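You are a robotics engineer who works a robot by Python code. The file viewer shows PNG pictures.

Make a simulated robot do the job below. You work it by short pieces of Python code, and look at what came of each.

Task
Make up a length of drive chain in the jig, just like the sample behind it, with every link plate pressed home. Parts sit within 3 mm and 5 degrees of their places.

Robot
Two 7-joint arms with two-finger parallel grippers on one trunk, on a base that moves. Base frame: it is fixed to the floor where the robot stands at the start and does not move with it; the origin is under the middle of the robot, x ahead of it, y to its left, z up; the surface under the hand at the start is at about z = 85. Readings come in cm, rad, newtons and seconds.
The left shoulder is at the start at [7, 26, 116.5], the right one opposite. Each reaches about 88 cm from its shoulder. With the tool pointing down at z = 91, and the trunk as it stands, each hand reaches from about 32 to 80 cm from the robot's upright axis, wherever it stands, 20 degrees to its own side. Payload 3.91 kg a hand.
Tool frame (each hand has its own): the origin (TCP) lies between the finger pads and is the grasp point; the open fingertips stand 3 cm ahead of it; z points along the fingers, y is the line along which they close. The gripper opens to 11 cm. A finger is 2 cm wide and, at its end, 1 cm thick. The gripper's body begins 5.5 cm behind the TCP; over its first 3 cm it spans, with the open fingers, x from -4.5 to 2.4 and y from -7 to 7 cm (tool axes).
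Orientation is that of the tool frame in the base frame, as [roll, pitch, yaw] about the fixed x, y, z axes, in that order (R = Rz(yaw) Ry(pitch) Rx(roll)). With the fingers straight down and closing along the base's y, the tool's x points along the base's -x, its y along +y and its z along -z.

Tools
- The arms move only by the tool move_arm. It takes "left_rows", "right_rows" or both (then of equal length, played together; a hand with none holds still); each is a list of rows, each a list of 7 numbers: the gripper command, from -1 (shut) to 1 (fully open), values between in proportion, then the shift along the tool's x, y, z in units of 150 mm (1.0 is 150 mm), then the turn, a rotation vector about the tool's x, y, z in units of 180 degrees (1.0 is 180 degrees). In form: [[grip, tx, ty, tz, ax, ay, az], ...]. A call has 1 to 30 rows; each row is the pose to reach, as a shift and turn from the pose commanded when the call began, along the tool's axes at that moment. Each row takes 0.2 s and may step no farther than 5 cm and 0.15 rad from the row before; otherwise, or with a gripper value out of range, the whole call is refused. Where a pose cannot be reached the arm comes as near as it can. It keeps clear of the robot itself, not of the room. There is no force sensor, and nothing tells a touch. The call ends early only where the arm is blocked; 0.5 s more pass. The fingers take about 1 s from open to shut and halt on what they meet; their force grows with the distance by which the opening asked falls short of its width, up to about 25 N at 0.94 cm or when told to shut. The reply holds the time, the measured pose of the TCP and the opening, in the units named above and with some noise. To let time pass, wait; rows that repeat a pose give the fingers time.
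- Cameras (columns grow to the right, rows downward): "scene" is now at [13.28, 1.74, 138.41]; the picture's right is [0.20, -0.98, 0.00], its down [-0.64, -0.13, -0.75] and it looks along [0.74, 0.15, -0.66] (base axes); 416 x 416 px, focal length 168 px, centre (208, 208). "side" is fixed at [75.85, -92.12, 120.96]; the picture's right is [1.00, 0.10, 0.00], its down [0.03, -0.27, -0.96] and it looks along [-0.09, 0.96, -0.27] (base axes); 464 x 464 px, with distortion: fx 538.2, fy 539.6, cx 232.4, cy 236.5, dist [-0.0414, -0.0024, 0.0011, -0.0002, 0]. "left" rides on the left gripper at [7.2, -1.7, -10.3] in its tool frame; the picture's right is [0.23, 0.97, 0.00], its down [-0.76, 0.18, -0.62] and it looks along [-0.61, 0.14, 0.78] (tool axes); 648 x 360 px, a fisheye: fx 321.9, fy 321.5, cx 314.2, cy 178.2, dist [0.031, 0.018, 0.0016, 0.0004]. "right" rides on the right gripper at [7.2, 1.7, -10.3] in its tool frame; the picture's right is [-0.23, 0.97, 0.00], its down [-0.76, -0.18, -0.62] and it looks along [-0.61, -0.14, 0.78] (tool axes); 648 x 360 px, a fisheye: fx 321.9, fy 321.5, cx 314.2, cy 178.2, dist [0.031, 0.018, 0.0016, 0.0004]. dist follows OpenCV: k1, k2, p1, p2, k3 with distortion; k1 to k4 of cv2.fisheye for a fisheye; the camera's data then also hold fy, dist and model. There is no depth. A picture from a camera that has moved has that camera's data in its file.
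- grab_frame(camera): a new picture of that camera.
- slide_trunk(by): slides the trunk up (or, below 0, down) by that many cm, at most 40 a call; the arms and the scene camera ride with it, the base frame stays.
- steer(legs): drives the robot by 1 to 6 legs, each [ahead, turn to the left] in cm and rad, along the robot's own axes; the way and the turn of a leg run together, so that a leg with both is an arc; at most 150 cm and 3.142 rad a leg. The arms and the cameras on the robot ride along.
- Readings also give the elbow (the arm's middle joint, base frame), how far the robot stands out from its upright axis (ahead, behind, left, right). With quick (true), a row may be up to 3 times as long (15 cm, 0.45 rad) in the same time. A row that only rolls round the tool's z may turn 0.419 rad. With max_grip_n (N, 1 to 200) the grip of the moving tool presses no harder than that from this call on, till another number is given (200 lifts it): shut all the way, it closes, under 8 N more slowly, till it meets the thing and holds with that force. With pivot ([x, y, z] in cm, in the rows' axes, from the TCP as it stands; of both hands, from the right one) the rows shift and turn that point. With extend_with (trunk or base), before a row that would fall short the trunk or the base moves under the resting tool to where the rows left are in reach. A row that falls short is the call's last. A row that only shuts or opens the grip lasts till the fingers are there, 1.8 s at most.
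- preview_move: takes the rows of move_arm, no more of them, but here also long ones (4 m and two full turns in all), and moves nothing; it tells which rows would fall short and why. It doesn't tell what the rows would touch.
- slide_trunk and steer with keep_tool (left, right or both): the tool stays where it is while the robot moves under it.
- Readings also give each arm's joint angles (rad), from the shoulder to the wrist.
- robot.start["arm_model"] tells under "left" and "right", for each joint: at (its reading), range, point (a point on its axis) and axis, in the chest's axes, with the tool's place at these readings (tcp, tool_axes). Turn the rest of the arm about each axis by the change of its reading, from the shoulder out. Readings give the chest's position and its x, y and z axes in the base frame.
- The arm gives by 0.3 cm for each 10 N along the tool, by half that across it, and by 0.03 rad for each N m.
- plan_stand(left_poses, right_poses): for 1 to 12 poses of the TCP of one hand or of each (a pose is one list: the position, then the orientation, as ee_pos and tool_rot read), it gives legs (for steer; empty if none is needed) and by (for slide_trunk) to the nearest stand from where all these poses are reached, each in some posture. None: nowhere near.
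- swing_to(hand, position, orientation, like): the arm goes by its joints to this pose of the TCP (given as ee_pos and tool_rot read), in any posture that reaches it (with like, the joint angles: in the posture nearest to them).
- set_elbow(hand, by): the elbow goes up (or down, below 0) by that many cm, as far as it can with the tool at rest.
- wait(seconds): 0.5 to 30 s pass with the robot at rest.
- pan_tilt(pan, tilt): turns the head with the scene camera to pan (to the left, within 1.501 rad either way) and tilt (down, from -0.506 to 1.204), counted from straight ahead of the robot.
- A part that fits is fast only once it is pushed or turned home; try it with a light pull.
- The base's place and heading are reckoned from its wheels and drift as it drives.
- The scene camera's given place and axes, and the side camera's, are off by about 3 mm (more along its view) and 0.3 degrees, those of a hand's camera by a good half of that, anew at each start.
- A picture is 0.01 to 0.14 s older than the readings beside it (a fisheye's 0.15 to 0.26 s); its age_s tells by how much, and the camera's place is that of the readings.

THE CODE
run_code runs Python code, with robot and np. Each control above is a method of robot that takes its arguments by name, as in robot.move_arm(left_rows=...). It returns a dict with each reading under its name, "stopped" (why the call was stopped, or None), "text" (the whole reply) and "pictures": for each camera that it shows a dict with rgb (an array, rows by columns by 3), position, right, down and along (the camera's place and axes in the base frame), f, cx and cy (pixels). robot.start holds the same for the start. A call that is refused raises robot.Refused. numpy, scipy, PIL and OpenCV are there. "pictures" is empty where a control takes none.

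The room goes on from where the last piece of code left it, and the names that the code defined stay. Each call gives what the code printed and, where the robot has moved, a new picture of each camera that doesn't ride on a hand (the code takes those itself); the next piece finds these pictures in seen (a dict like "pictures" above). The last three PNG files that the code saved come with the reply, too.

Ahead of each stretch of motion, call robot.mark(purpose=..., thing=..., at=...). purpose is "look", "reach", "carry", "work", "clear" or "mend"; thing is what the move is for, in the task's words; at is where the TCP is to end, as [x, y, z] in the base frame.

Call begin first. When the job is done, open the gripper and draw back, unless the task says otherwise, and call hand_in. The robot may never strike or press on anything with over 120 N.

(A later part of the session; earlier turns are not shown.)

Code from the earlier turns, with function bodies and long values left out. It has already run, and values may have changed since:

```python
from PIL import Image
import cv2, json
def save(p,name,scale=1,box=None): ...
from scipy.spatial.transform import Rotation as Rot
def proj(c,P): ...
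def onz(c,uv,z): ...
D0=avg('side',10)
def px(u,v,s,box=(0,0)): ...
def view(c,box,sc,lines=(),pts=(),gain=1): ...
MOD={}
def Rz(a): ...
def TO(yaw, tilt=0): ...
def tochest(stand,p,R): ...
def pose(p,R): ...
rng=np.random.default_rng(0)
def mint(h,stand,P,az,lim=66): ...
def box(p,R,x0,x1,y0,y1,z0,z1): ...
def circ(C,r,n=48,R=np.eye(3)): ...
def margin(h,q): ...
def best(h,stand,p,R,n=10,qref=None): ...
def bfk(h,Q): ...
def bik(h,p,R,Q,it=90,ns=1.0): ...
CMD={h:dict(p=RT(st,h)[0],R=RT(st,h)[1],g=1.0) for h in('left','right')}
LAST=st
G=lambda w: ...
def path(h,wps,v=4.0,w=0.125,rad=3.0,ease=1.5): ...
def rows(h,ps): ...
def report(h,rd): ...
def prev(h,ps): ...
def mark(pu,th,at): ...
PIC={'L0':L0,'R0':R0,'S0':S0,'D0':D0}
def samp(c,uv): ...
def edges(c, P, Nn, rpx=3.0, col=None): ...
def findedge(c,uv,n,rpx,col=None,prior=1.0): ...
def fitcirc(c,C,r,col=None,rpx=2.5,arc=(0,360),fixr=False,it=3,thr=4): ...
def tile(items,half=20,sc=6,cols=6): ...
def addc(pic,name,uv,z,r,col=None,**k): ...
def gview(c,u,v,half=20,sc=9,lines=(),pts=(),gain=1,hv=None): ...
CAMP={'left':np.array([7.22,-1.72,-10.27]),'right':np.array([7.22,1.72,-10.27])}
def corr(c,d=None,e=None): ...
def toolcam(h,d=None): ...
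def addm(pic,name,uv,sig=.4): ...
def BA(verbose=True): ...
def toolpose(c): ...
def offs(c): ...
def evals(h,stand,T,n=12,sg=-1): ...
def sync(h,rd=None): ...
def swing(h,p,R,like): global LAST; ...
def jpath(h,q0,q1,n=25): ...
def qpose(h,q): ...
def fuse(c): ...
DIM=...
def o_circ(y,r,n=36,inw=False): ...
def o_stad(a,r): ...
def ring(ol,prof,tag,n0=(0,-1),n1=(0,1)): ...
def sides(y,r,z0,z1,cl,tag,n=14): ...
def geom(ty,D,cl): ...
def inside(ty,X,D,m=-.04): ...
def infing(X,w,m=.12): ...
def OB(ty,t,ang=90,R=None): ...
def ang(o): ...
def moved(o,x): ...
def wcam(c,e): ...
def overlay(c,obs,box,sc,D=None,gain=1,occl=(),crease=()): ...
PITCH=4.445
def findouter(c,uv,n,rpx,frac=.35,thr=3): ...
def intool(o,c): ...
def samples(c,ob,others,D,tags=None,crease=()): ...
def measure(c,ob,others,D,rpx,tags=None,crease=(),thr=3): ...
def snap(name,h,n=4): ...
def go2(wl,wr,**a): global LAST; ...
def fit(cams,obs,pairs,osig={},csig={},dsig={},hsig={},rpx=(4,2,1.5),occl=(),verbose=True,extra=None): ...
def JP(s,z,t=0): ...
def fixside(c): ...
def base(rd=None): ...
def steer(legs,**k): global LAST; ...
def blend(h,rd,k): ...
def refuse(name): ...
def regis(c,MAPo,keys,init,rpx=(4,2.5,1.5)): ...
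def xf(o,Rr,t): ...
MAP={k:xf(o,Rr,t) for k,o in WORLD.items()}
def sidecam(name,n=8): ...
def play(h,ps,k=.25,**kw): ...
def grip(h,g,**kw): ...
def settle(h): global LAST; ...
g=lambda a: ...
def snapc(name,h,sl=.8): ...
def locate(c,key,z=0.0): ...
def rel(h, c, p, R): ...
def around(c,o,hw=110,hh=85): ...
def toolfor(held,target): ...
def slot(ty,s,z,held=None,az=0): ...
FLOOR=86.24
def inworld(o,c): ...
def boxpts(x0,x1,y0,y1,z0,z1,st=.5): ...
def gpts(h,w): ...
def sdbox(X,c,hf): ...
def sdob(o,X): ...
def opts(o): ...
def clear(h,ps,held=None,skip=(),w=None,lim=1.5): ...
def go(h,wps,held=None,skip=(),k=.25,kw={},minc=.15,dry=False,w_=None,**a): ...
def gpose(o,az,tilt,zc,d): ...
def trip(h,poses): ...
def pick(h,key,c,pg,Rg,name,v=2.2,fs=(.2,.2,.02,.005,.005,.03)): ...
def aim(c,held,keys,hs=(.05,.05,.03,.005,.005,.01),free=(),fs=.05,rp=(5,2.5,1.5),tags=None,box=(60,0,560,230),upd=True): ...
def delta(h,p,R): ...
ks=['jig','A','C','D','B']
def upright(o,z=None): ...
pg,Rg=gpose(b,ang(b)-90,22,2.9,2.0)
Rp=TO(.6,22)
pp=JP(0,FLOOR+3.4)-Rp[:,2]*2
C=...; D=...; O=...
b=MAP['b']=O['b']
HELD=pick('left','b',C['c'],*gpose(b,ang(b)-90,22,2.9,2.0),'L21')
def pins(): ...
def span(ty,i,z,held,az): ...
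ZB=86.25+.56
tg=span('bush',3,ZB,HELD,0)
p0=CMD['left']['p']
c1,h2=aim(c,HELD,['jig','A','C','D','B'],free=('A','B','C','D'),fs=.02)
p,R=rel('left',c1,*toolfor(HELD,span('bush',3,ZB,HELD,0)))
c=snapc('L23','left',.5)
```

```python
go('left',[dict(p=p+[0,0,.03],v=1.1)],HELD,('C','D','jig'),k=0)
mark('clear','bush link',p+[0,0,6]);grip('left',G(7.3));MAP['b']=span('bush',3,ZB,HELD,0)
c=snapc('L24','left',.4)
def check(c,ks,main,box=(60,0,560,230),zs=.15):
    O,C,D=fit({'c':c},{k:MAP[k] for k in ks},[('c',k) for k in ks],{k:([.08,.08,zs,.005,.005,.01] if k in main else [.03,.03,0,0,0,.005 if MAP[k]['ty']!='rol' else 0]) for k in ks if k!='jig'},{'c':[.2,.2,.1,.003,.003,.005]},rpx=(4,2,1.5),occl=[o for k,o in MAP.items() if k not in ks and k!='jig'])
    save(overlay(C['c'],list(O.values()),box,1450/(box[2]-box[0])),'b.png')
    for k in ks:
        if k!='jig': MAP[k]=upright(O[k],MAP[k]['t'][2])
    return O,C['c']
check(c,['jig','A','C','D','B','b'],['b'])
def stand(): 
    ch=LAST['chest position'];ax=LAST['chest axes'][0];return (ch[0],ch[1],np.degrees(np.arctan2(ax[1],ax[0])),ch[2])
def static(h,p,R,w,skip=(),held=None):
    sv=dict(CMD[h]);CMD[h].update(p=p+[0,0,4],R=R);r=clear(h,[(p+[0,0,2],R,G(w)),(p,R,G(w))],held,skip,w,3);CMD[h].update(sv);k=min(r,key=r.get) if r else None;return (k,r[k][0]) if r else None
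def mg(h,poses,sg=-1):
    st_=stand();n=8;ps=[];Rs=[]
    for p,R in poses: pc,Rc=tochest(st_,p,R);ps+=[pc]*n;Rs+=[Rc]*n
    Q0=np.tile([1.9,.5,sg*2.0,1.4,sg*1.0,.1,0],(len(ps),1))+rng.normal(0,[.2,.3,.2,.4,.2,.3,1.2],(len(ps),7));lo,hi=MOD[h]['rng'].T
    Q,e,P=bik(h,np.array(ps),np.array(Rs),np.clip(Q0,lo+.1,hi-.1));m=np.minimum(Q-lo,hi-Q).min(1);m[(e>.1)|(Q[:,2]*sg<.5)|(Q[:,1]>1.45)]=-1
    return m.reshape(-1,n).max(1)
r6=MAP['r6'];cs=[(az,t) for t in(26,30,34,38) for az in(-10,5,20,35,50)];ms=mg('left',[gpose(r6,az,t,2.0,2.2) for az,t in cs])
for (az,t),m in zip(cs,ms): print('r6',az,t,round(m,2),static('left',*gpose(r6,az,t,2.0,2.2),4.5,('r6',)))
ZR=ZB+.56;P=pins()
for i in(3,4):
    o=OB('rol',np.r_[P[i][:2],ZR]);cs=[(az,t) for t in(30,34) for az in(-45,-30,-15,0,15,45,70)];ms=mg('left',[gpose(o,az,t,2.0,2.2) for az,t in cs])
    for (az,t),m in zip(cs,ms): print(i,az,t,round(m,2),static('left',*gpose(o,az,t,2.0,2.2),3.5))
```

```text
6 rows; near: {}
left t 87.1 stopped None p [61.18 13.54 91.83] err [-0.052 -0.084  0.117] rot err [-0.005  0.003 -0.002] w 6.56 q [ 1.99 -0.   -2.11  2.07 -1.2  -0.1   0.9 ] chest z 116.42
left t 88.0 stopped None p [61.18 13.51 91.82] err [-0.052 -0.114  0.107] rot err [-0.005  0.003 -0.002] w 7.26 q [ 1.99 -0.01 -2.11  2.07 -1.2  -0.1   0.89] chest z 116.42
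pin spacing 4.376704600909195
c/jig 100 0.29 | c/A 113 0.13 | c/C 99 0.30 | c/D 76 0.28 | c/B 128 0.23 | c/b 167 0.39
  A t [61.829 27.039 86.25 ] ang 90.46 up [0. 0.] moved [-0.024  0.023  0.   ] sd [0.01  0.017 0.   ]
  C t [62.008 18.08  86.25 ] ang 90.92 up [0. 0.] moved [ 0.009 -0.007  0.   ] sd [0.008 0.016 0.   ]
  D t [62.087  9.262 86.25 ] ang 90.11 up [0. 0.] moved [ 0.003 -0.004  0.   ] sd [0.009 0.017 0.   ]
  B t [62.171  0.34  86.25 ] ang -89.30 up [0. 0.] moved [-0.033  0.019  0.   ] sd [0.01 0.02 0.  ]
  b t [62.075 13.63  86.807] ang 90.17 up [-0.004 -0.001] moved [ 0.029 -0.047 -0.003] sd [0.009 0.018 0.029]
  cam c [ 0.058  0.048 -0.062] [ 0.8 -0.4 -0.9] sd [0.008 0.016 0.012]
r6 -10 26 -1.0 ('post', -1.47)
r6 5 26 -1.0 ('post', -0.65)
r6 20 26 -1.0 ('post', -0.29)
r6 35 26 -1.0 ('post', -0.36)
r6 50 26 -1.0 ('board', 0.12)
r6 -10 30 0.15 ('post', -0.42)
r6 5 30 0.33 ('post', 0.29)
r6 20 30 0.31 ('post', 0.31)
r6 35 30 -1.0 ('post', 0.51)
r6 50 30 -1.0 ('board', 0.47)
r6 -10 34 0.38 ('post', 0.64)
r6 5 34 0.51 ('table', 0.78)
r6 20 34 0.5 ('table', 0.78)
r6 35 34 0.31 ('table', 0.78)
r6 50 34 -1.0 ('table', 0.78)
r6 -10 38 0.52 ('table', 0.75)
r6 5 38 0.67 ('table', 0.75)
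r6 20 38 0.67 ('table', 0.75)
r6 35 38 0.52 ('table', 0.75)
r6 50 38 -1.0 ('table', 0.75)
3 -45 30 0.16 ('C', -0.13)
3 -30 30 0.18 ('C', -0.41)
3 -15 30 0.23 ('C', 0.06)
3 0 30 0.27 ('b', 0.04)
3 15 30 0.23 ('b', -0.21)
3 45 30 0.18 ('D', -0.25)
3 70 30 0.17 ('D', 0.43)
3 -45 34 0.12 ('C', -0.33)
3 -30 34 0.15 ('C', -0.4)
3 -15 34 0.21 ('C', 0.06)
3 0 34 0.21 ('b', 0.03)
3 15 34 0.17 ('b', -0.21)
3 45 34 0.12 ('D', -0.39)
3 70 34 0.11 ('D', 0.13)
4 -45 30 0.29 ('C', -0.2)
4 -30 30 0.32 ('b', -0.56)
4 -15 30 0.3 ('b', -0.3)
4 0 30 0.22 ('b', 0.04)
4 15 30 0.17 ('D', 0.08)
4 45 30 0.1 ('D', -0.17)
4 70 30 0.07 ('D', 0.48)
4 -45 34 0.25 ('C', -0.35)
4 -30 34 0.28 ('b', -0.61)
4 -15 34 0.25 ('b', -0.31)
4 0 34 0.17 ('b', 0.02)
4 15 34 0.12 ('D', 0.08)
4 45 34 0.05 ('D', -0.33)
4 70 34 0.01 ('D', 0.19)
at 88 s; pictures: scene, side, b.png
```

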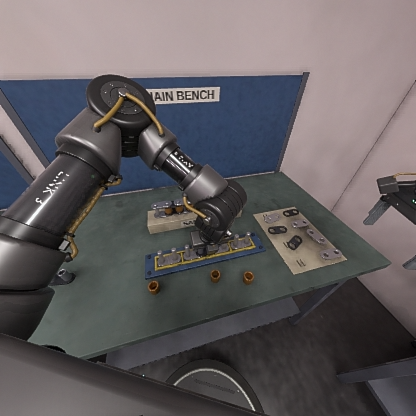

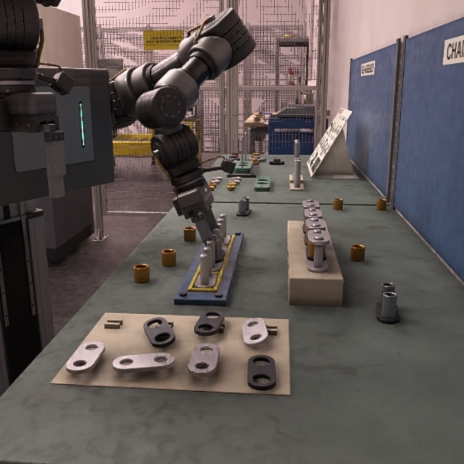

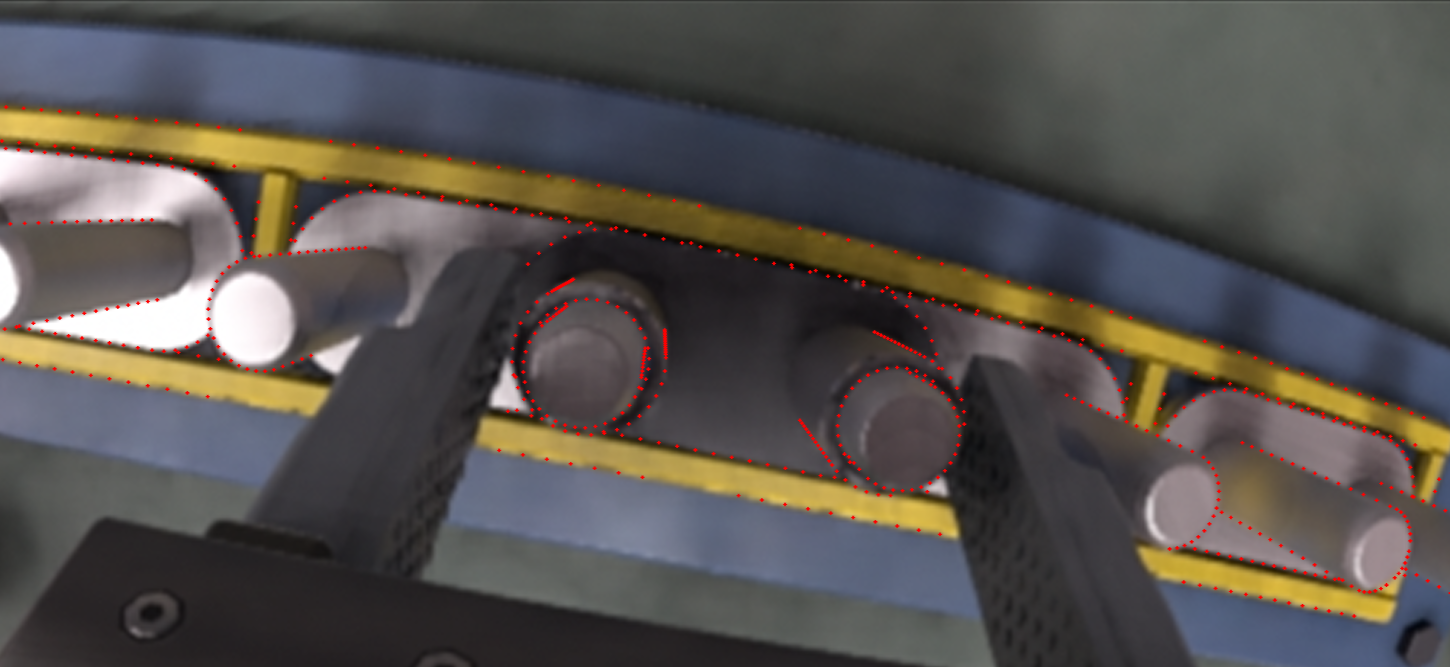

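```python
def toolplane(name,x=1.0,ppc=60,yr=(-7.5,7.5),zr=(-4,3.6)):
    c=PIC[name];tc=toolcam(c['hand']);ys=np.arange(*yr,1/ppc);zs=np.arange(*zr,1/ppc);Z,Y=np.meshgrid(zs,ys,indexing='ij')
    uv=proj(tc,np.stack([np.full(Y.size,x),Y.ravel(),Z.ravel()],1)).astype(np.float32)
    im=cv2.remap(c['rgb'],uv[:,0].reshape(Y.shape),uv[:,1].reshape(Y.shape),cv2.INTER_CUBIC)
    for y in np.arange(np.ceil(yr[0]),yr[1]): u=int((y-yr[0])*ppc);cv2.line(im,(u,0),(u,im.shape[0]),(255,255,0),1);cv2.putText(im,'%g'%y,(u+2,12),0,.4,(255,255,0),1)
    for z in np.arange(np.ceil(zr[0]),zr[1]): v=int((z-zr[0])*ppc);cv2.line(im,(0,v),(im.shape[1],v),(255,255,0),1);cv2.putText(im,'%g'%z,(2,v+12),0,.4,(255,255,0),1)
    return im
save(toolplane('L1',1.0,90),'a.png')
save(view(corr(PIC['L20']),(0,0,648,260),2.2),'b.png')
save(view(sidecam('D24'),(360,170,420,230),12),'c.png')
```

```text
at 88 s; pictures: a.png, b.png, c.png
```

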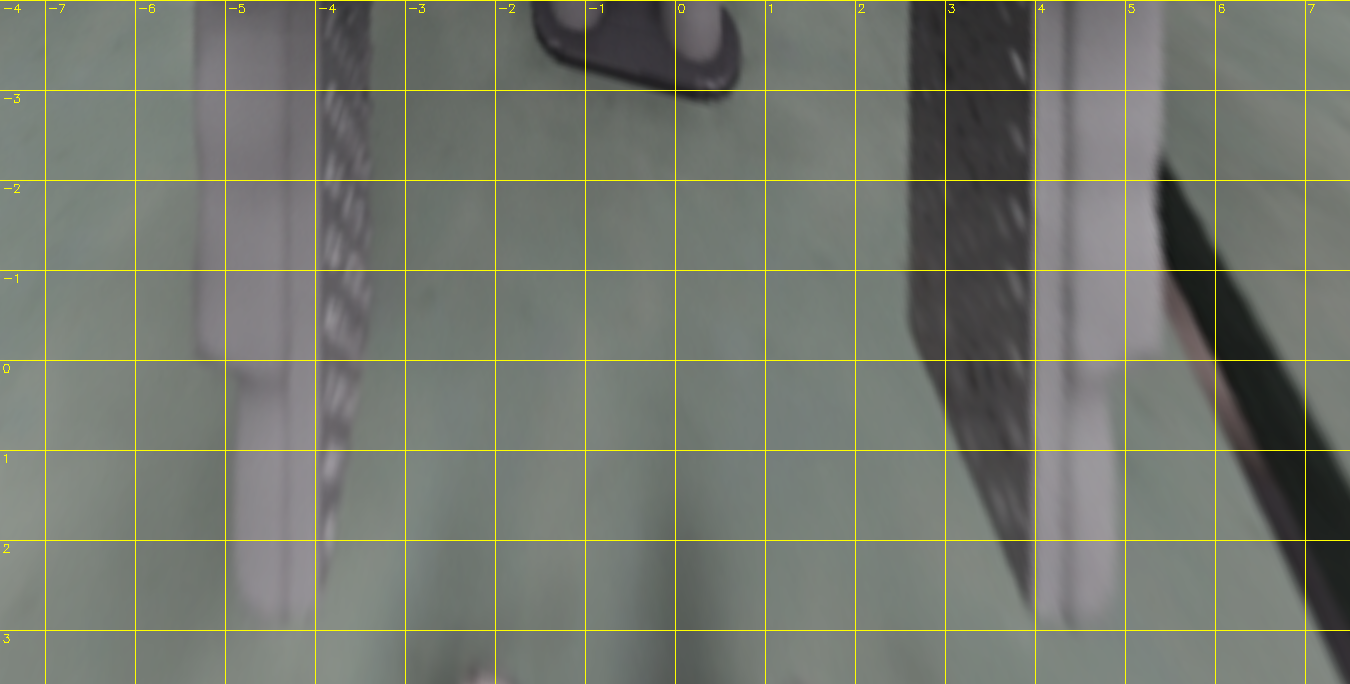

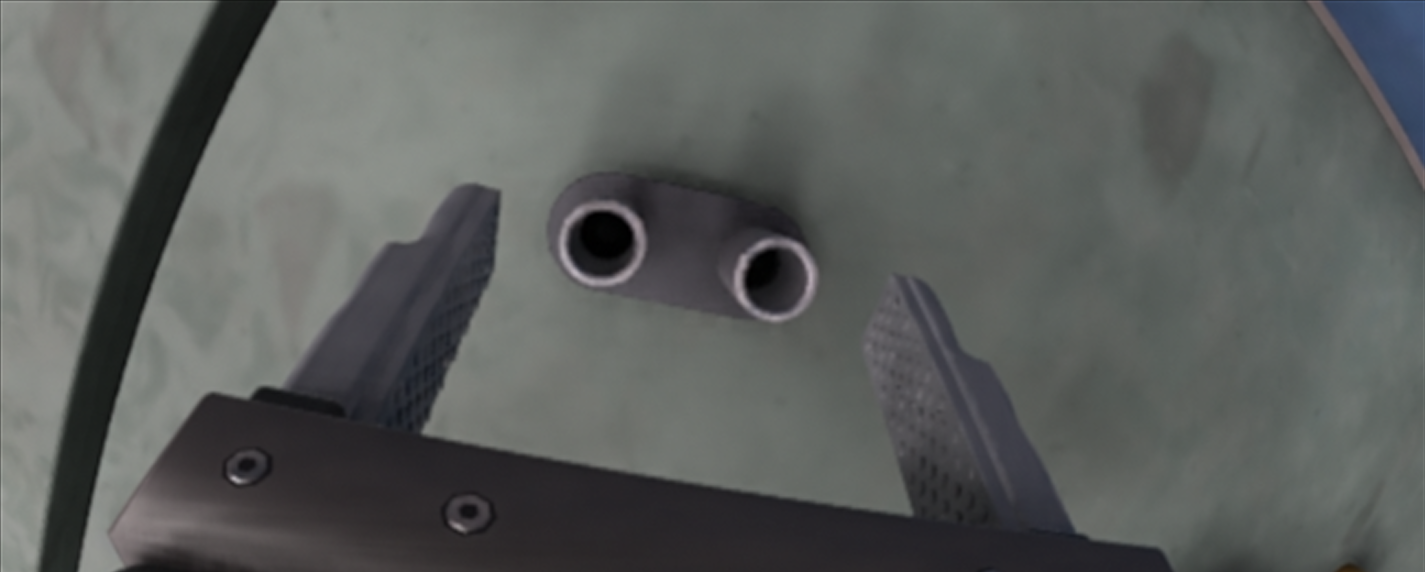

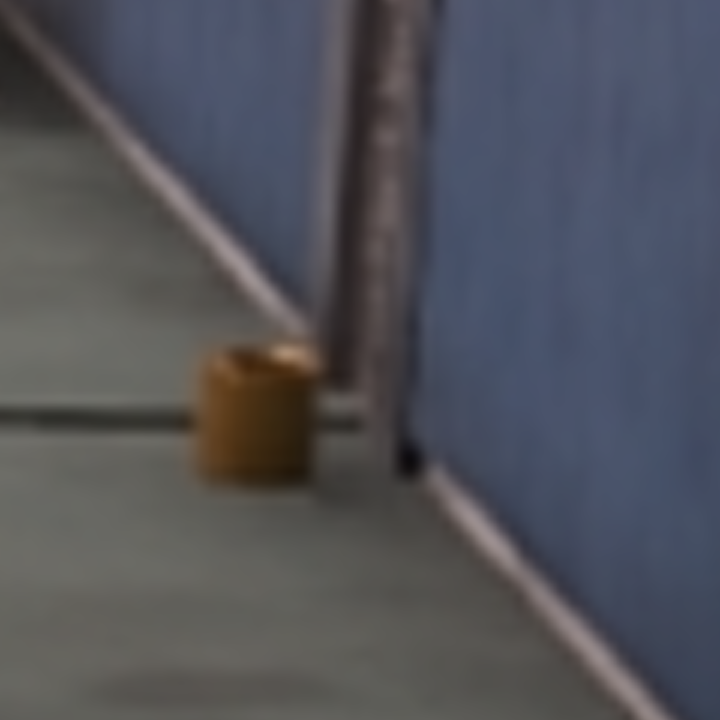

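```python
print(onz(corr(D0),px(398,476,12,(360,170)),85),onz(corr(D0),px(372,460,12,(360,170)),85),onz(corr(D0),px(432,478,12,(360,170)),85))
def gpts(h,w):
    P=[]
    for sg in(-1,1):
        for b in(boxpts(-1,1,w/2,w/2+1,0,3,.34),boxpts(-1.05,1.05,w/2,w/2+1.52,-5.5,.05,.4)): P.append(b*[1,sg,1])
    P+=[boxpts(-4.5,2.4,-7,7,-11,-5.5,1.2),boxpts(6,10,CAMP[h][1]-2,CAMP[h][1]+2,-14,-9.7,1.5),boxpts(-5,5,-5,5,-24,-11,2.5)]
    return np.vstack(P)
def infing(X,w,m=.12):
    x,y,z=np.abs(X[...,0]),np.abs(X[...,1])-w/2,X[...,2];return (x<1+m)&(y>-m+.06)&(z<2.9+m)&(y<np.where(z>.1,1.0,1.5)+m)
for i in(3,4):
    o=OB('rol',np.r_[P[i][:2],ZR]);cs=[(az,t) for t in(36,) for az in(-15,-8,0,8,15)];ms=mg('left',[gpose(o,az,t,2.1,2.3) for az,t in cs])
    for (az,t),m in zip(cs,ms): print(i,az,t,round(m,2),static('left',*gpose(o,az,t,2.1,2.3),3.5))
r5=MAP['r5'];cs=[(az,t) for t in(0,10,20) for az in(0,30,60)];ms=mg('left',[gpose(r5,az,t,2.0,2.2) for az,t in cs])
for (az,t),m in zip(cs,ms): print('r5',az,t,round(m,2),static('left',*gpose(r5,az,t,2.0,2.2),4.5,('r5',)))
for i in(3,4):
    o=OB('rol',np.r_[P[i][:2],ZR]);cs=[(az,t) for t in(0,10,20) for az in(-90,-60,60,90)];ms=mg('left',[gpose(o,az,t,2.0,2.2) for az,t in cs])
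    for (az,t),m in zip(cs,ms): print(i,az,t,round(m,2),static('left',*gpose(o,az,t,2.0,2.2),3.6))
```

```text
[108.226  70.587  85.   ] [107.907  72.415  85.   ] [109.043  70.439  85.   ]
3 -15 36 0.19 ('C', 0.24)
3 -8 36 0.21 ('C', 0.35)
3 0 36 0.18 ('D', 0.45)
3 8 36 0.15 ('D', 0.3)
3 15 36 0.14 ('b', 0.08)
4 -15 36 0.22 ('b', -0.02)
4 -8 36 0.18 ('b', 0.25)
4 0 36 0.14 ('C', 0.42)
4 8 36 0.11 ('D', 0.37)
4 15 36 0.1 ('D', 0.26)
r5 0 0 -1.0 ('table', 1.2)
r5 30 0 -1.0 ('table', 1.2)
r5 60 0 -1.0 ('table', 1.2)
r5 0 10 0.27 ('table', 1.04)
r5 30 10 0.24 ('table', 1.04)
r5 60 10 0.19 ('table', 1.04)
r5 0 20 0.37 ('table', 0.91)
r5 30 20 0.29 ('table', 0.91)
r5 60 20 0.19 ('table', 0.91)
3 -90 0 0.43 ('b', 0.7)
3 -60 0 0.43 ('b', 0.71)
3 60 0 0.43 ('b', 0.7)
3 90 0 0.42 ('b', 0.7)
3 -90 10 0.45 ('b', 0.7)
3 -60 10 0.41 ('b', 0.71)
3 60 10 0.37 ('b', 0.7)
3 90 10 0.37 ('b', 0.7)
3 -90 20 0.36 ('b', 0.7)
3 -60 20 0.28 ('b', 0.71)
3 60 20 0.3 ('b', 0.7)
3 90 20 0.3 ('b', 0.7)
4 -90 0 0.43 ('b', 0.73)
4 -60 0 0.43 ('b', 0.69)
4 60 0 0.43 ('b', 0.69)
4 90 0 0.42 ('b', 0.73)
4 -90 10 0.49 ('b', 0.73)
4 -60 10 0.46 ('b', 0.69)
4 60 10 0.36 ('b', 0.69)
4 90 10 0.36 ('b', 0.73)
4 -90 20 0.47 ('b', 0.73)
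4 -60 20 0.4 ('b', 0.69)
4 60 20 0.22 ('b', 0.69)
4 90 20 0.23 ('b', 0.73)
at 88 s; pictures: none, as the robot has not moved
```

```python
r6=MAP['r6'];pg,Rg=gpose(r6,10,36,2.1,2.3);p0=CMD['left']['p']
pp,Rp=gpose(OB('rol',np.r_[P[3][:2],ZR]),-3,36,2.1,2.3)
print(trip('left',[(p0+[0,0,5],CMD['left']['R']),([80,50,100],Rg),(pg+[-3,0,4.5],Rg),(pg,Rg),(pg+[-6,0,8],Rg),(pp+[8,20,10],Rp),(pp+[0,0,6],Rp),(pp,Rp)]))
mark('reach','roller',pg)
go('left',[dict(p=p0+[-.5,0,5.3],v=3),dict(p=[70,35,100],g=G(4.8)),dict(p=[93,62,97],R=Rg),dict(p=pg+[-2.5,-.4,4],v=3)])
c=snapc('L25','left');r6,c=locate(c,'r6');save(overlay(c,[r6],around(c,r6,160,100),4),'a.png')
```

```text
left hand would fall short: row 6, 7 (row 6: joint 3, 4 at its end (1 is at the shoulder); short by 4.7 cm and 0.017 rad; another posture of the arm reaches the last pose; with extend_with the robot looks for a place from which the rows are in reach)
23 rows; near: {'D': (0.7, 1), 'C': (0.64, 1), 'b': (0.34, 2)}
left t 93.3 stopped None p [101.42  70.13  92.77] err [ 0.123  0.169 -0.191] rot err [-0.003  0.003 -0.003] w 4.88 q [ 1.81  1.16 -2.12  0.95 -0.78 -0.01 -1.08] chest z 116.32
c/r6 147 0.39
  r6 t [105.062  70.741  85.   ] ang 90.00 up [0. 0.] moved [-0.067  0.145  0.   ] sd [0.011 0.006 0.   ]
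  cam c [ 0.     0.    -0.093] [0. 0. 0.] sd [0.    0.    0.038]
at 93 s; pictures: scene, side, a.png
```

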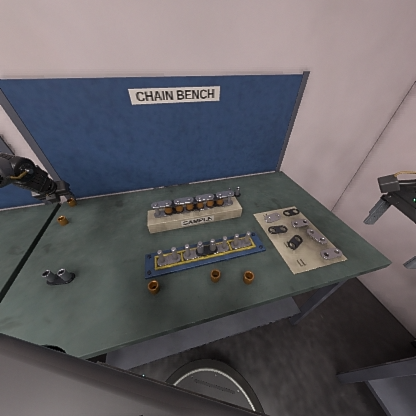

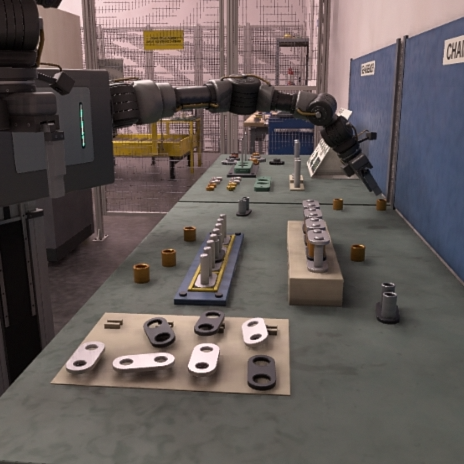

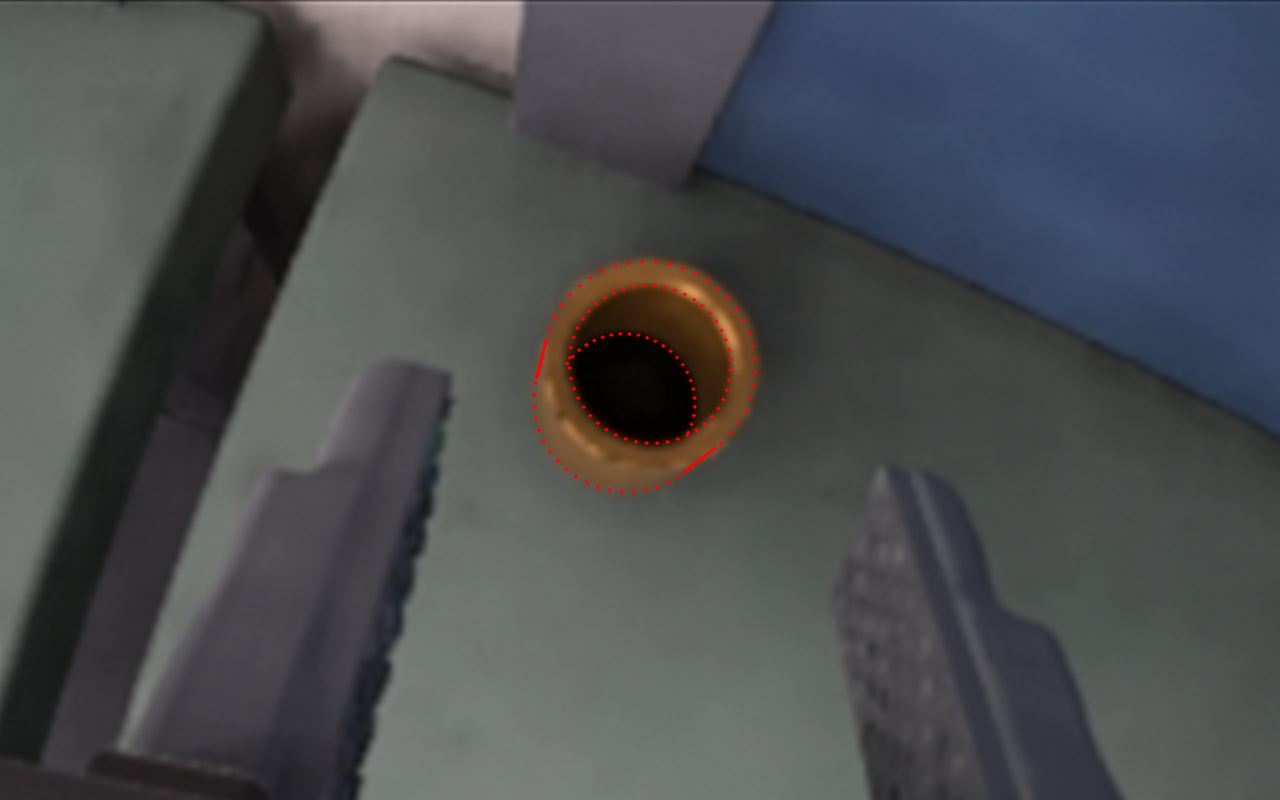

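```python
pg,Rg=gpose(r6,10,36,2.1,2.3)
for mid in ([[84,48,100],[77,32,102.5],[66,19,101]],[[80,45,100],[71,28,100]]):
  for i,az in((3,-3),(4,0)):
    pp,Rp=gpose(OB('rol',np.r_[P[i][:2],ZR]),az,36,2.1,2.3)
    print(i,trip('left',[(pg,Rg),(pg+[-5,-2,6],Rg)]+[(m,TO(0,30)) for m in mid]+[(pp+[0,0,6],Rp),(pp,Rp)]))
```

```text
3 every row is in reach
4 every row is in reach
3 every row is in reach
4 every row is in reach
at 93 s; pictures: scene, side
```

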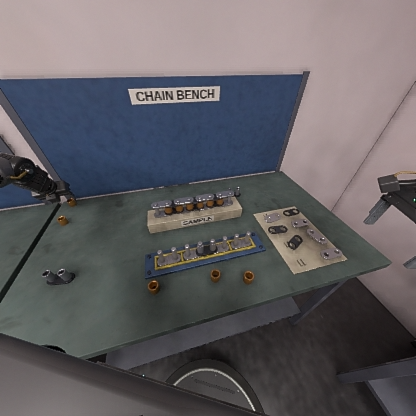

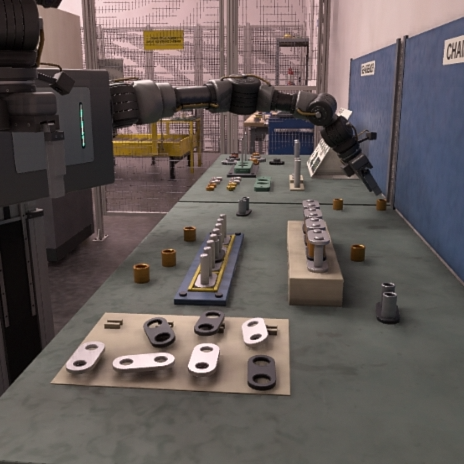

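```python
RS=(.2,.2,.02,.005,.005,0)
HELD=pick('left','r6',c,pg,Rg,'L26',v=1.8,fs=RS);Image.open('a.png').save('b.png')
def bushes(k): o=MAP[k];return sorted([o['t']+o['R']@[0,s*PITCH/2,0] for s in(1,-1)],key=lambda a:-a[1])
def roltg(held,xy,az):
    o=OB('rol',np.r_[xy[:2],ZR]);R=toolfor(held,o)[1];o['R']=Rz(az-np.degrees(np.arctan2(-R[0,1],R[1,1]))+180);R=toolfor(held,o)[1];return o
tg=roltg(HELD,bushes('b')[0],-2);p,R=toolfor(HELD,tg);print(p,R)
mark('carry','roller',p);p0=CMD['left']['p']
go('left',[dict(p=p0+[-.5,0,2.5],v=2.5),dict(p=p0+[-7,-5,8.5]),dict(p=[82,46,100.5],R=TO(0,30)),dict(p=[71,28,101]),dict(p=p+[1,1.5,7.5],R=R),dict(p=p+[0,0,5.5],v=2)],HELD)
settle('left');c=snapc('L27','left',0)
RH=(.05,.05,.03,.01,.01,0)
c1,h2=aim(c,HELD,['jig','A','C','D','B','b'],free=('A','B','C','D','b'),fs=.02,hs=RH)
p,R=rel('left',c1,*toolfor(HELD,roltg(HELD,bushes('b')[0],-2)));delta('left',p,R);print(bushes('b'),pins()[3:5])
```

```text
4 rows; near: {'table': (1.11, 4)}
left t 94.4 stopped None p [103.55  70.44  89.04] err [-0.15  -0.03  -0.087] rot err [-0.001 -0.005  0.001] w 4.88 q [ 1.64  1.06 -2.12  0.75 -0.66  0.1  -1.06] chest z 116.32
left t 95.4 stopped None p [103.57  70.43  89.09] err [-0.092 -0.033 -0.015] rot err [-0.    -0.003  0.001] w 2.91 q [ 1.64  1.06 -2.12  0.75 -0.66  0.09 -1.06] chest z 116.32
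c/r6 128 0.31
  r6 t [105.007  70.664  85.005] ang 90.00 up [-0.003  0.003] moved [-0.055 -0.077  0.005] sd [0.009 0.009 0.019]
  cam c [ 0.     0.    -0.029] [0. 0. 0.] sd [0.    0.    0.035]
held [-1.255  0.01   4.117] [ 0.59  -0.004 -0.808] [ 0.14  -0.984  0.107]
[60.655 15.897 91.435] [[ 0.807 -0.035  0.589]
 [-0.03  -0.999 -0.018]
 [ 0.59  -0.004 -0.808]]
22 rows; near: {'table': (0.44, 1), 'C': (0.79, 22)}
left t 100.2 stopped None p [60.5  16.03 97.07] err [-0.155  0.133  0.135] rot err [-0.001  0.003  0.   ] w 2.91 q [ 2.19 -0.15 -2.16  2.29 -1.25 -0.18  1.16] chest z 116.35
c/jig 107 0.24 | c/A 153 0.15 | c/C 85 0.27 | c/D 85 0.19 | c/B 138 0.22 | c/b 39 0.46
  A t [61.862 27.023 86.25 ] ang 90.46 up [0. 0.] moved [ 0.033 -0.017  0.   ] sd [0.008 0.014 0.   ]
  B t [62.195  0.345 86.25 ] ang -89.42 up [0. 0.] moved [0.024 0.005 0.   ] sd [0.01  0.016 0.   ]
  C t [62.012 18.097 86.25 ] ang 90.91 up [0. 0.] moved [0.004 0.017 0.   ] sd [0.008 0.013 0.   ]
  D t [62.101  9.248 86.25 ] ang 90.20 up [0. 0.] moved [ 0.014 -0.014  0.   ] sd [0.01  0.013 0.   ]
  b t [62.079 13.622 86.81 ] ang 89.93 up [0. 0.] moved [ 0.004 -0.008  0.   ] sd [0.013 0.014 0.   ]
  cam c [ 0.067  0.072 -0.047] [-1.2 -1.  -0.1] sd [0.013 0.016 0.015]
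c/h 123 0.36
  h t [61.989 15.988 92.945] ang 77.86 up [0.007 0.001] moved [-0.05   0.011  0.046] sd [0.01  0.012 0.026]
held now [-1.269  0.001  4.05 ] was [-1.255  0.01   4.117] tool-cmd [ 0.035  0.078 -0.025]
delta [ 0.037 -0.139 -5.53 ] [ 0.002 -0.001 -0.   ]
[array([62.082, 15.844, 86.81 ]), array([62.076, 11.399, 86.81 ])] [array([62.048, 15.875, 86.25 ]), array([62.094, 11.47 , 86.25 ])]
at 101 s; pictures: scene, side, b.png, a.png
```

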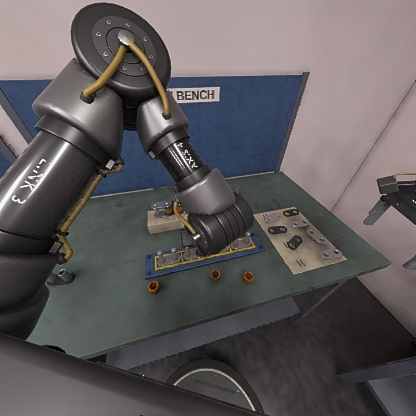

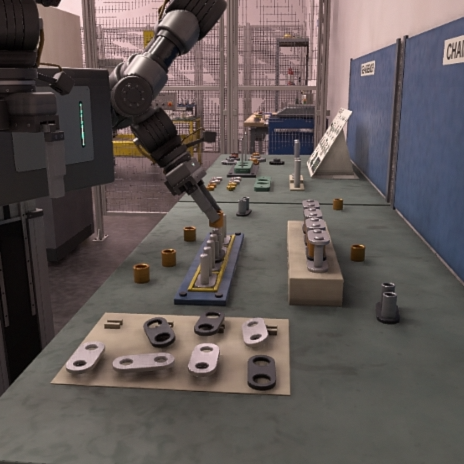

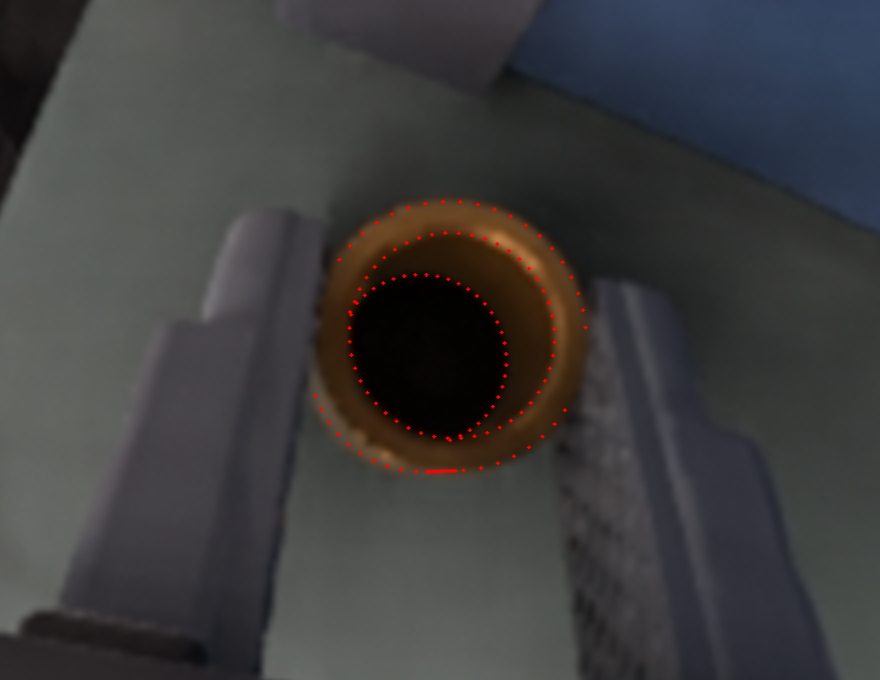

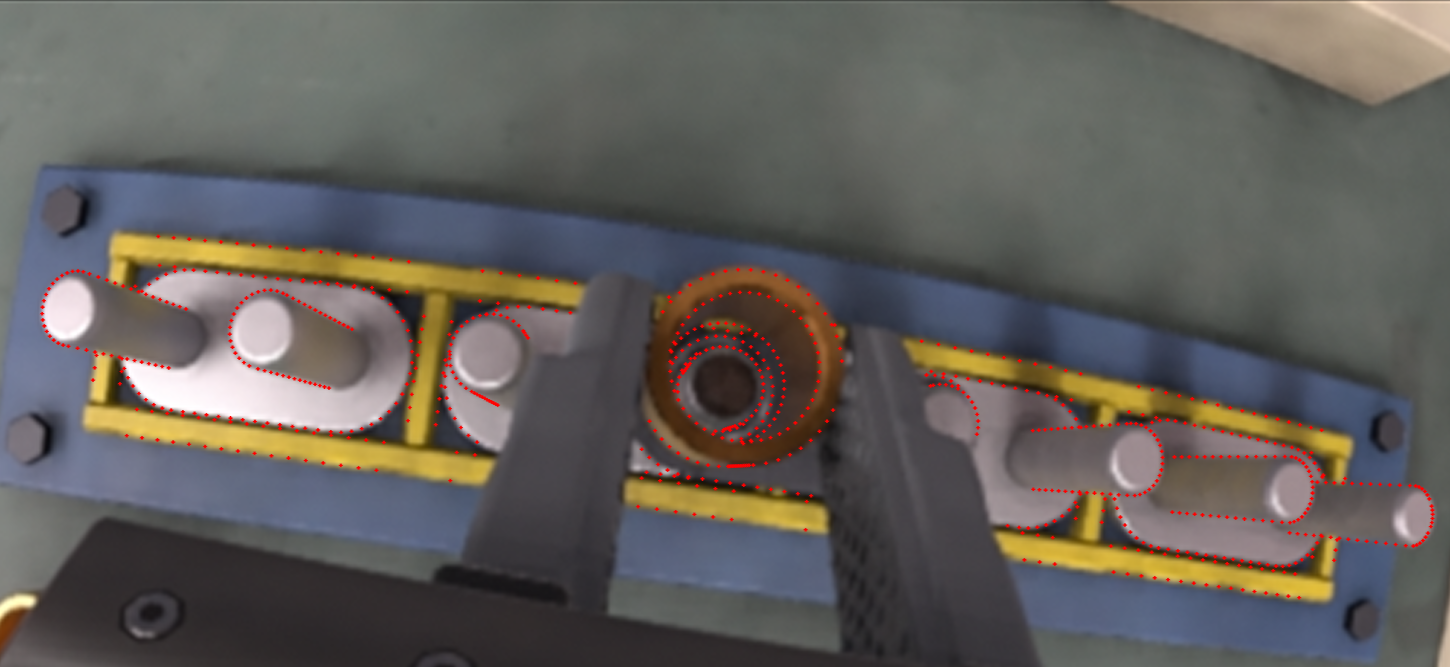

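```python
def mid(a,b): return dict(a,t=(a['t']+b['t'])/2,R=Rot.from_matrix(np.array([a['R'],b['R']])).mean().as_matrix())
HELD=mid(HELD,h2);p,R=rel('left',c1,*toolfor(HELD,roltg(HELD,bushes('b')[0],-2)));delta('left',p,R)
go('left',[dict(p=p+[0,0,5.0],R=R,v=.6),dict(p=p+[0,0,4.1],v=.6)],HELD,('C','b'),k=0)
c=snapc('L28','left',.9)
c1,h2=aim(c,HELD,['jig','A','C','D','B','b'],free=('C','D','b'),fs=.02,hs=RH,box=(255,85,385,175),rp=(3,2,1.5))
p,R=rel('left',c1,*toolfor(HELD,roltg(HELD,bushes('b')[0],-2)));delta('left',p,R)
save(view(c,(265,90,375,180),11,gain=1.5),'b.png')
```

```text
delta [ 0.051 -0.143 -5.557] [ 0.001 -0.004 -0.   ]
4 rows; near: {'D': (1.23, 4)}
left t 101.8 stopped None p [60.69 15.7  95.47] err [ 0.042 -0.108 -0.064] rot err [-0.004 -0.     0.002] w 2.91 q [ 2.15 -0.17 -2.18  2.27 -1.26 -0.21  1.18] chest z 116.35
c/jig 108 0.23 | c/A 154 0.15 | c/C 92 0.24 | c/D 88 0.17 | c/B 138 0.25 | c/b 29 0.38
  C t [62.018 18.086 86.25 ] ang 90.96 up [0. 0.] moved [ 0.005 -0.011  0.   ] sd [0.007 0.012 0.   ]
  D t [62.109  9.247 86.25 ] ang 90.15 up [0. 0.] moved [ 0.008 -0.001  0.   ] sd [0.008 0.012 0.   ]
  b t [62.076 13.636 86.81 ] ang 90.10 up [0. 0.] moved [-0.003  0.015  0.   ] sd [0.012 0.013 0.   ]
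  cam c [0.057 0.003 0.147] [-0.5 -2.8 -0.2] sd [0.008 0.014 0.011]
c/h 119 0.37
  h t [62.087 15.674 91.649] ang 77.90 up [0.01  0.002] moved [-0.039 -0.001  0.016] sd [0.009 0.013 0.025]
held now [-1.284  0.007  4.047] was [-1.262  0.005  4.083] tool-cmd [ 0.066 -0.086  0.133]
delta [-0.041  0.178 -4.258] [ 0.002  0.003 -0.001]
at 102 s; pictures: scene, side, a.png, b.png
```

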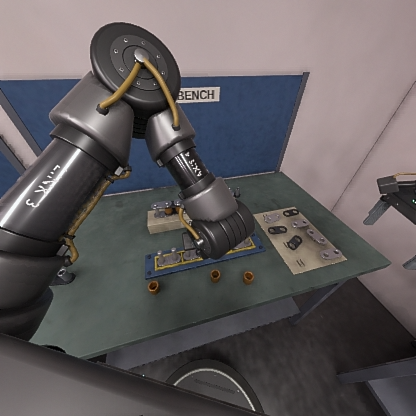

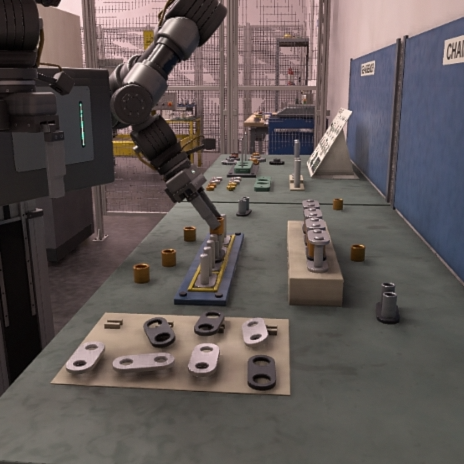

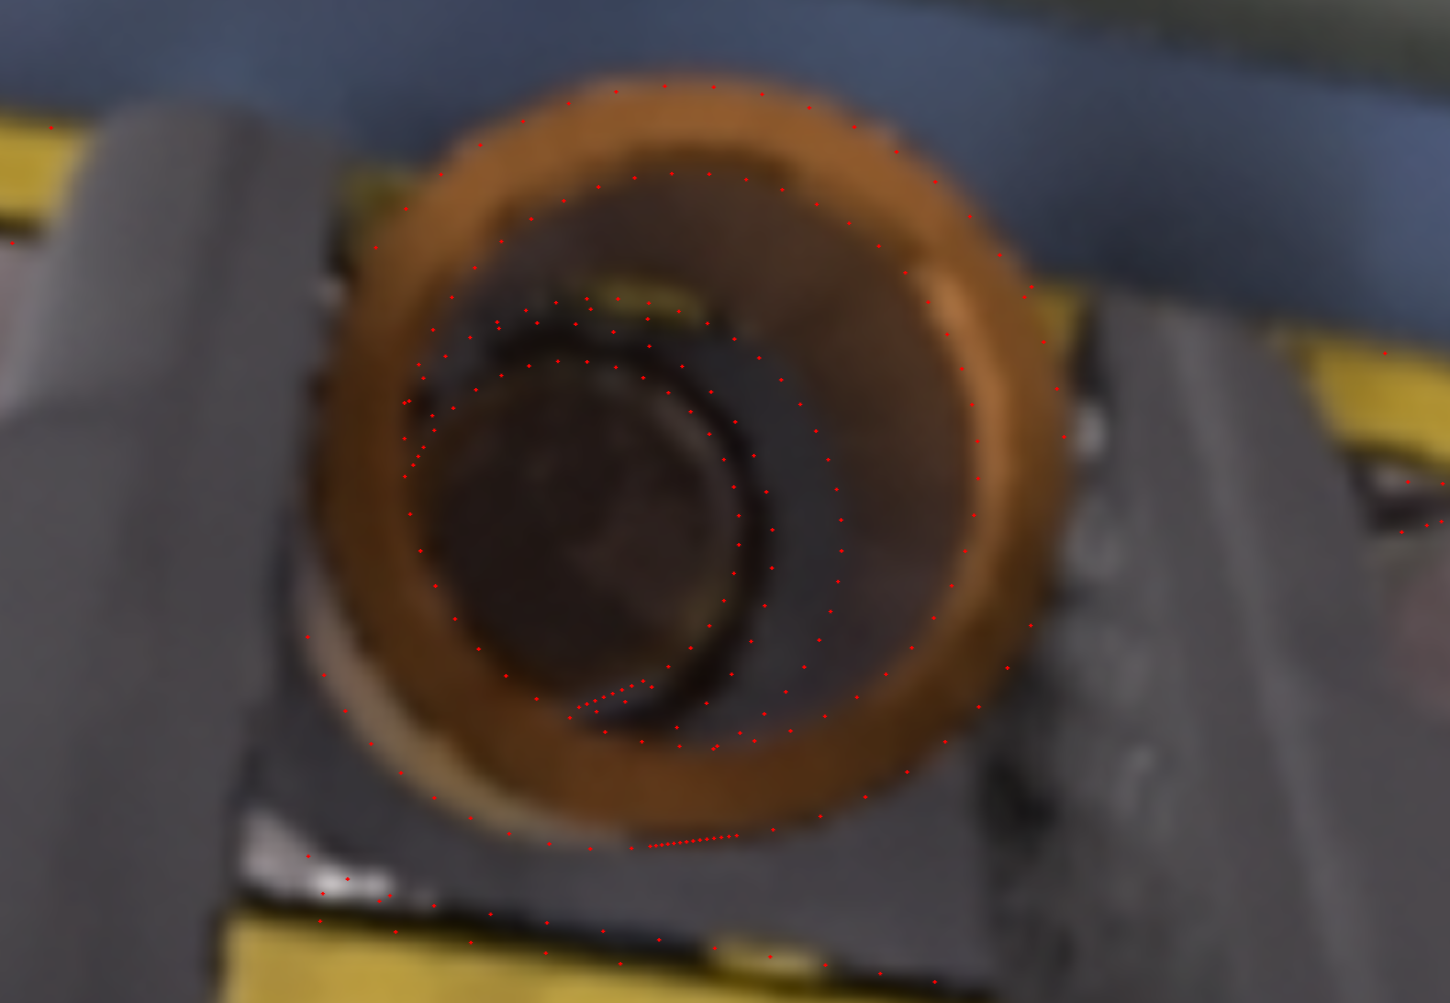

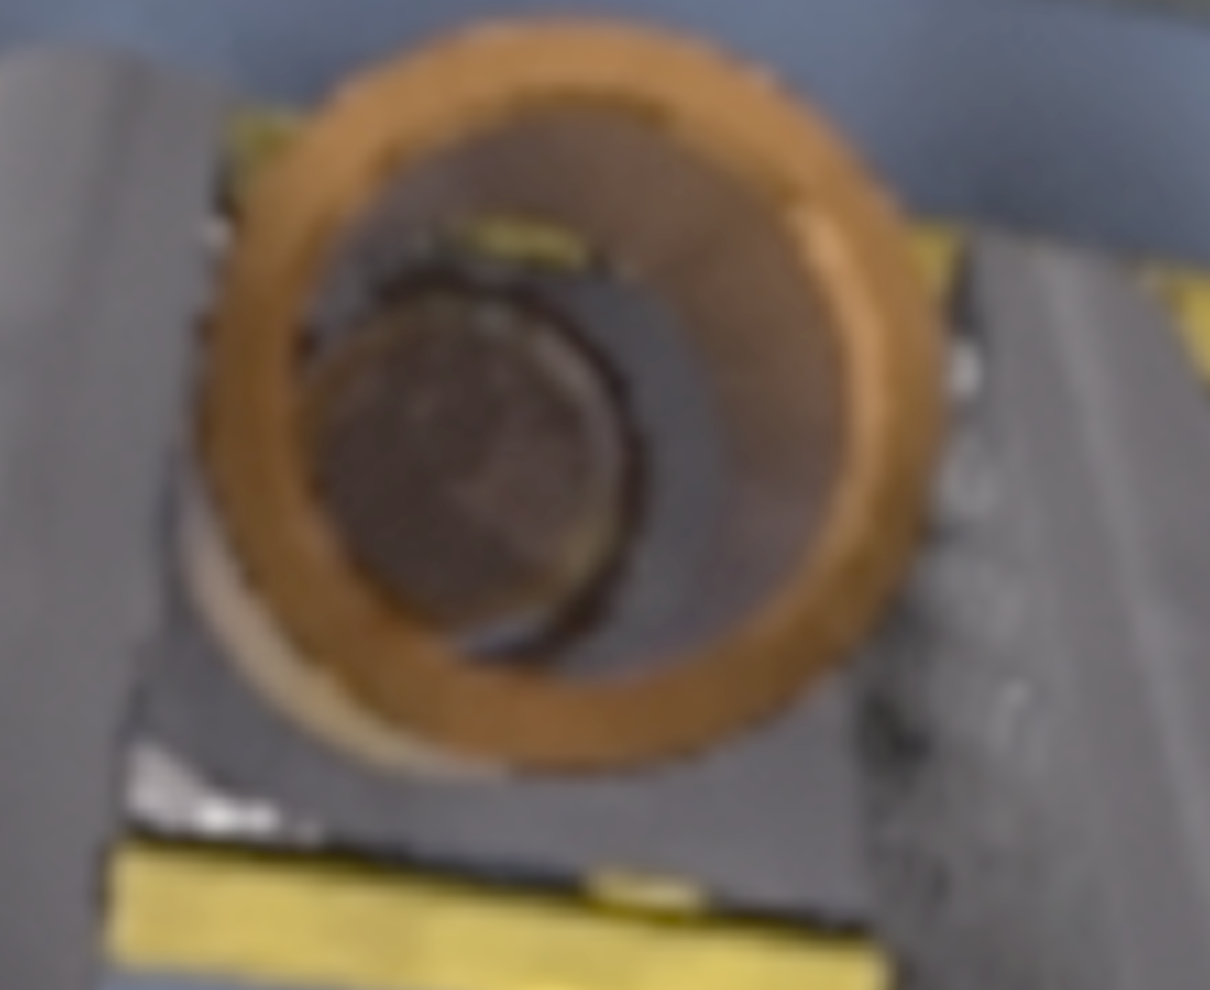

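```python
LAST=robot.wait(seconds=.5);report('left',LAST)
c=snapc('L29','left',0)
c1,h2=aim(c,HELD,['jig','A','C','D','B','b'],free=('C','D','b'),fs=.02,hs=RH,box=(255,85,385,175),rp=(3,2,1.5))
p,R=rel('left',c1,*toolfor(HELD,roltg(HELD,bushes('b')[0],-2)));delta('left',p,R)
import os;os.remove('a.png')
```

```text
left t 102.3 stopped None p [60.7  15.69 95.44] err [ 0.052 -0.118 -0.094] rot err [-0.004 -0.     0.002] w 2.91 q [ 2.15 -0.17 -2.18  2.27 -1.26 -0.21  1.18] chest z 116.35
c/jig 107 0.22 | c/A 153 0.13 | c/C 92 0.18 | c/D 89 0.23 | c/B 141 0.22 | c/b 33 0.35
  C t [62.021 18.091 86.25 ] ang 91.03 up [0. 0.] moved [0.003 0.005 0.   ] sd [0.007 0.012 0.   ]
  D t [62.109  9.249 86.25 ] ang 90.23 up [0. 0.] moved [0.    0.002 0.   ] sd [0.008 0.013 0.   ]
  b t [62.075 13.634 86.81 ] ang 90.05 up [0. 0.] moved [-0.001 -0.003  0.   ] sd [0.011 0.014 0.   ]
  cam c [0.054 0.044 0.074] [-0.9 -3.  -0.5] sd [0.008 0.014 0.011]
c/h 121 0.38
  h t [62.089 15.704 91.563] ang 77.88 up [0.008 0.004] moved [-0.04  -0.004  0.021] sd [0.009 0.013 0.025]
held now [-1.282  0.011  4.043] was [-1.262  0.005  4.083] tool-cmd [ 0.068 -0.05   0.041]
delta [-0.042  0.14  -4.167] [ 0.002  0.004 -0.   ]
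at 102 s; pictures: scene, side
```

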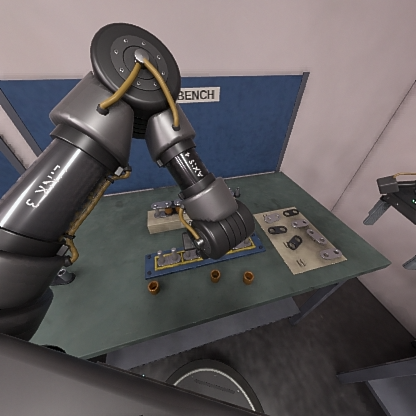

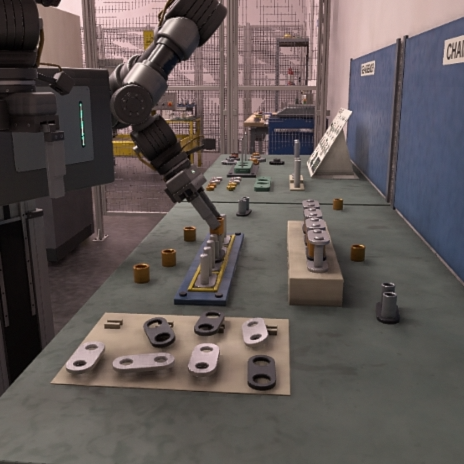

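```python
p=p+[0,-.02,0]
go('left',[dict(p=p+[0,0,4.05],R=R,v=.2),dict(p=p+[0,0,3.0],v=.35)],HELD,('C','b'),k=0)
LAST=robot.wait(seconds=.5);report('left',LAST)
c=snapc('L30','left',0)
c1,h2=aim(c,HELD,['jig','A','C','D','B','b'],free=('C','D','b'),fs=.03,hs=(.1,.1,.1,.03,.03,0),box=(235,75,405,185),rp=(3,2,1.5))
p2,R2=rel('left',c1,*toolfor(HELD,roltg(HELD,bushes('b')[0],-2)));delta('left',p2,R2)
```

```text
6 rows; near: {'D': (1.19, 6)}
left t 103.8 stopped None p [60.68 15.8  94.48] err [ 0.074 -0.128  0.113] rot err [-0.003  0.005  0.001] w 2.91 q [ 2.12 -0.18 -2.2   2.26 -1.26 -0.23  1.18] chest z 116.35
left t 104.3 stopped None p [60.68 15.79 94.48] err [ 0.074 -0.138  0.113] rot err [-0.003  0.005  0.001] w 2.91 q [ 2.12 -0.18 -2.2   2.26 -1.26 -0.23  1.18] chest z 116.35
c/jig 114 0.26 | c/A 155 0.15 | c/C 103 0.33 | c/D 89 0.28 | c/B 133 0.20 | c/b 44 0.35
  C t [62.02  18.099 86.25 ] ang 90.95 up [0. 0.] moved [-0.     0.008  0.   ] sd [0.007 0.013 0.   ]
  D t [62.105  9.243 86.25 ] ang 90.27 up [0. 0.] moved [-0.004 -0.006  0.   ] sd [0.009 0.015 0.   ]
  b t [62.092 13.618 86.81 ] ang 90.06 up [0. 0.] moved [ 0.016 -0.016  0.   ] sd [0.01  0.016 0.   ]
  cam c [ 0.108  0.029 -0.009] [-1.1 -0.4  0.3] sd [0.006 0.014 0.01 ]
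c/h 96 0.34
  h t [62.089 15.841 90.443] ang 77.87 up [ 0.014 -0.003] moved [-0.037  0.028  0.096] sd [0.011 0.022 0.045]
held now [-1.236 -0.022  3.984] was [-1.262  0.005  4.083] tool-cmd [ 0.145 -0.074  0.027]
delta [-0.061  0.028 -2.986] [-0.    -0.006 -0.   ]
at 104 s; pictures: scene, side, a.png
```

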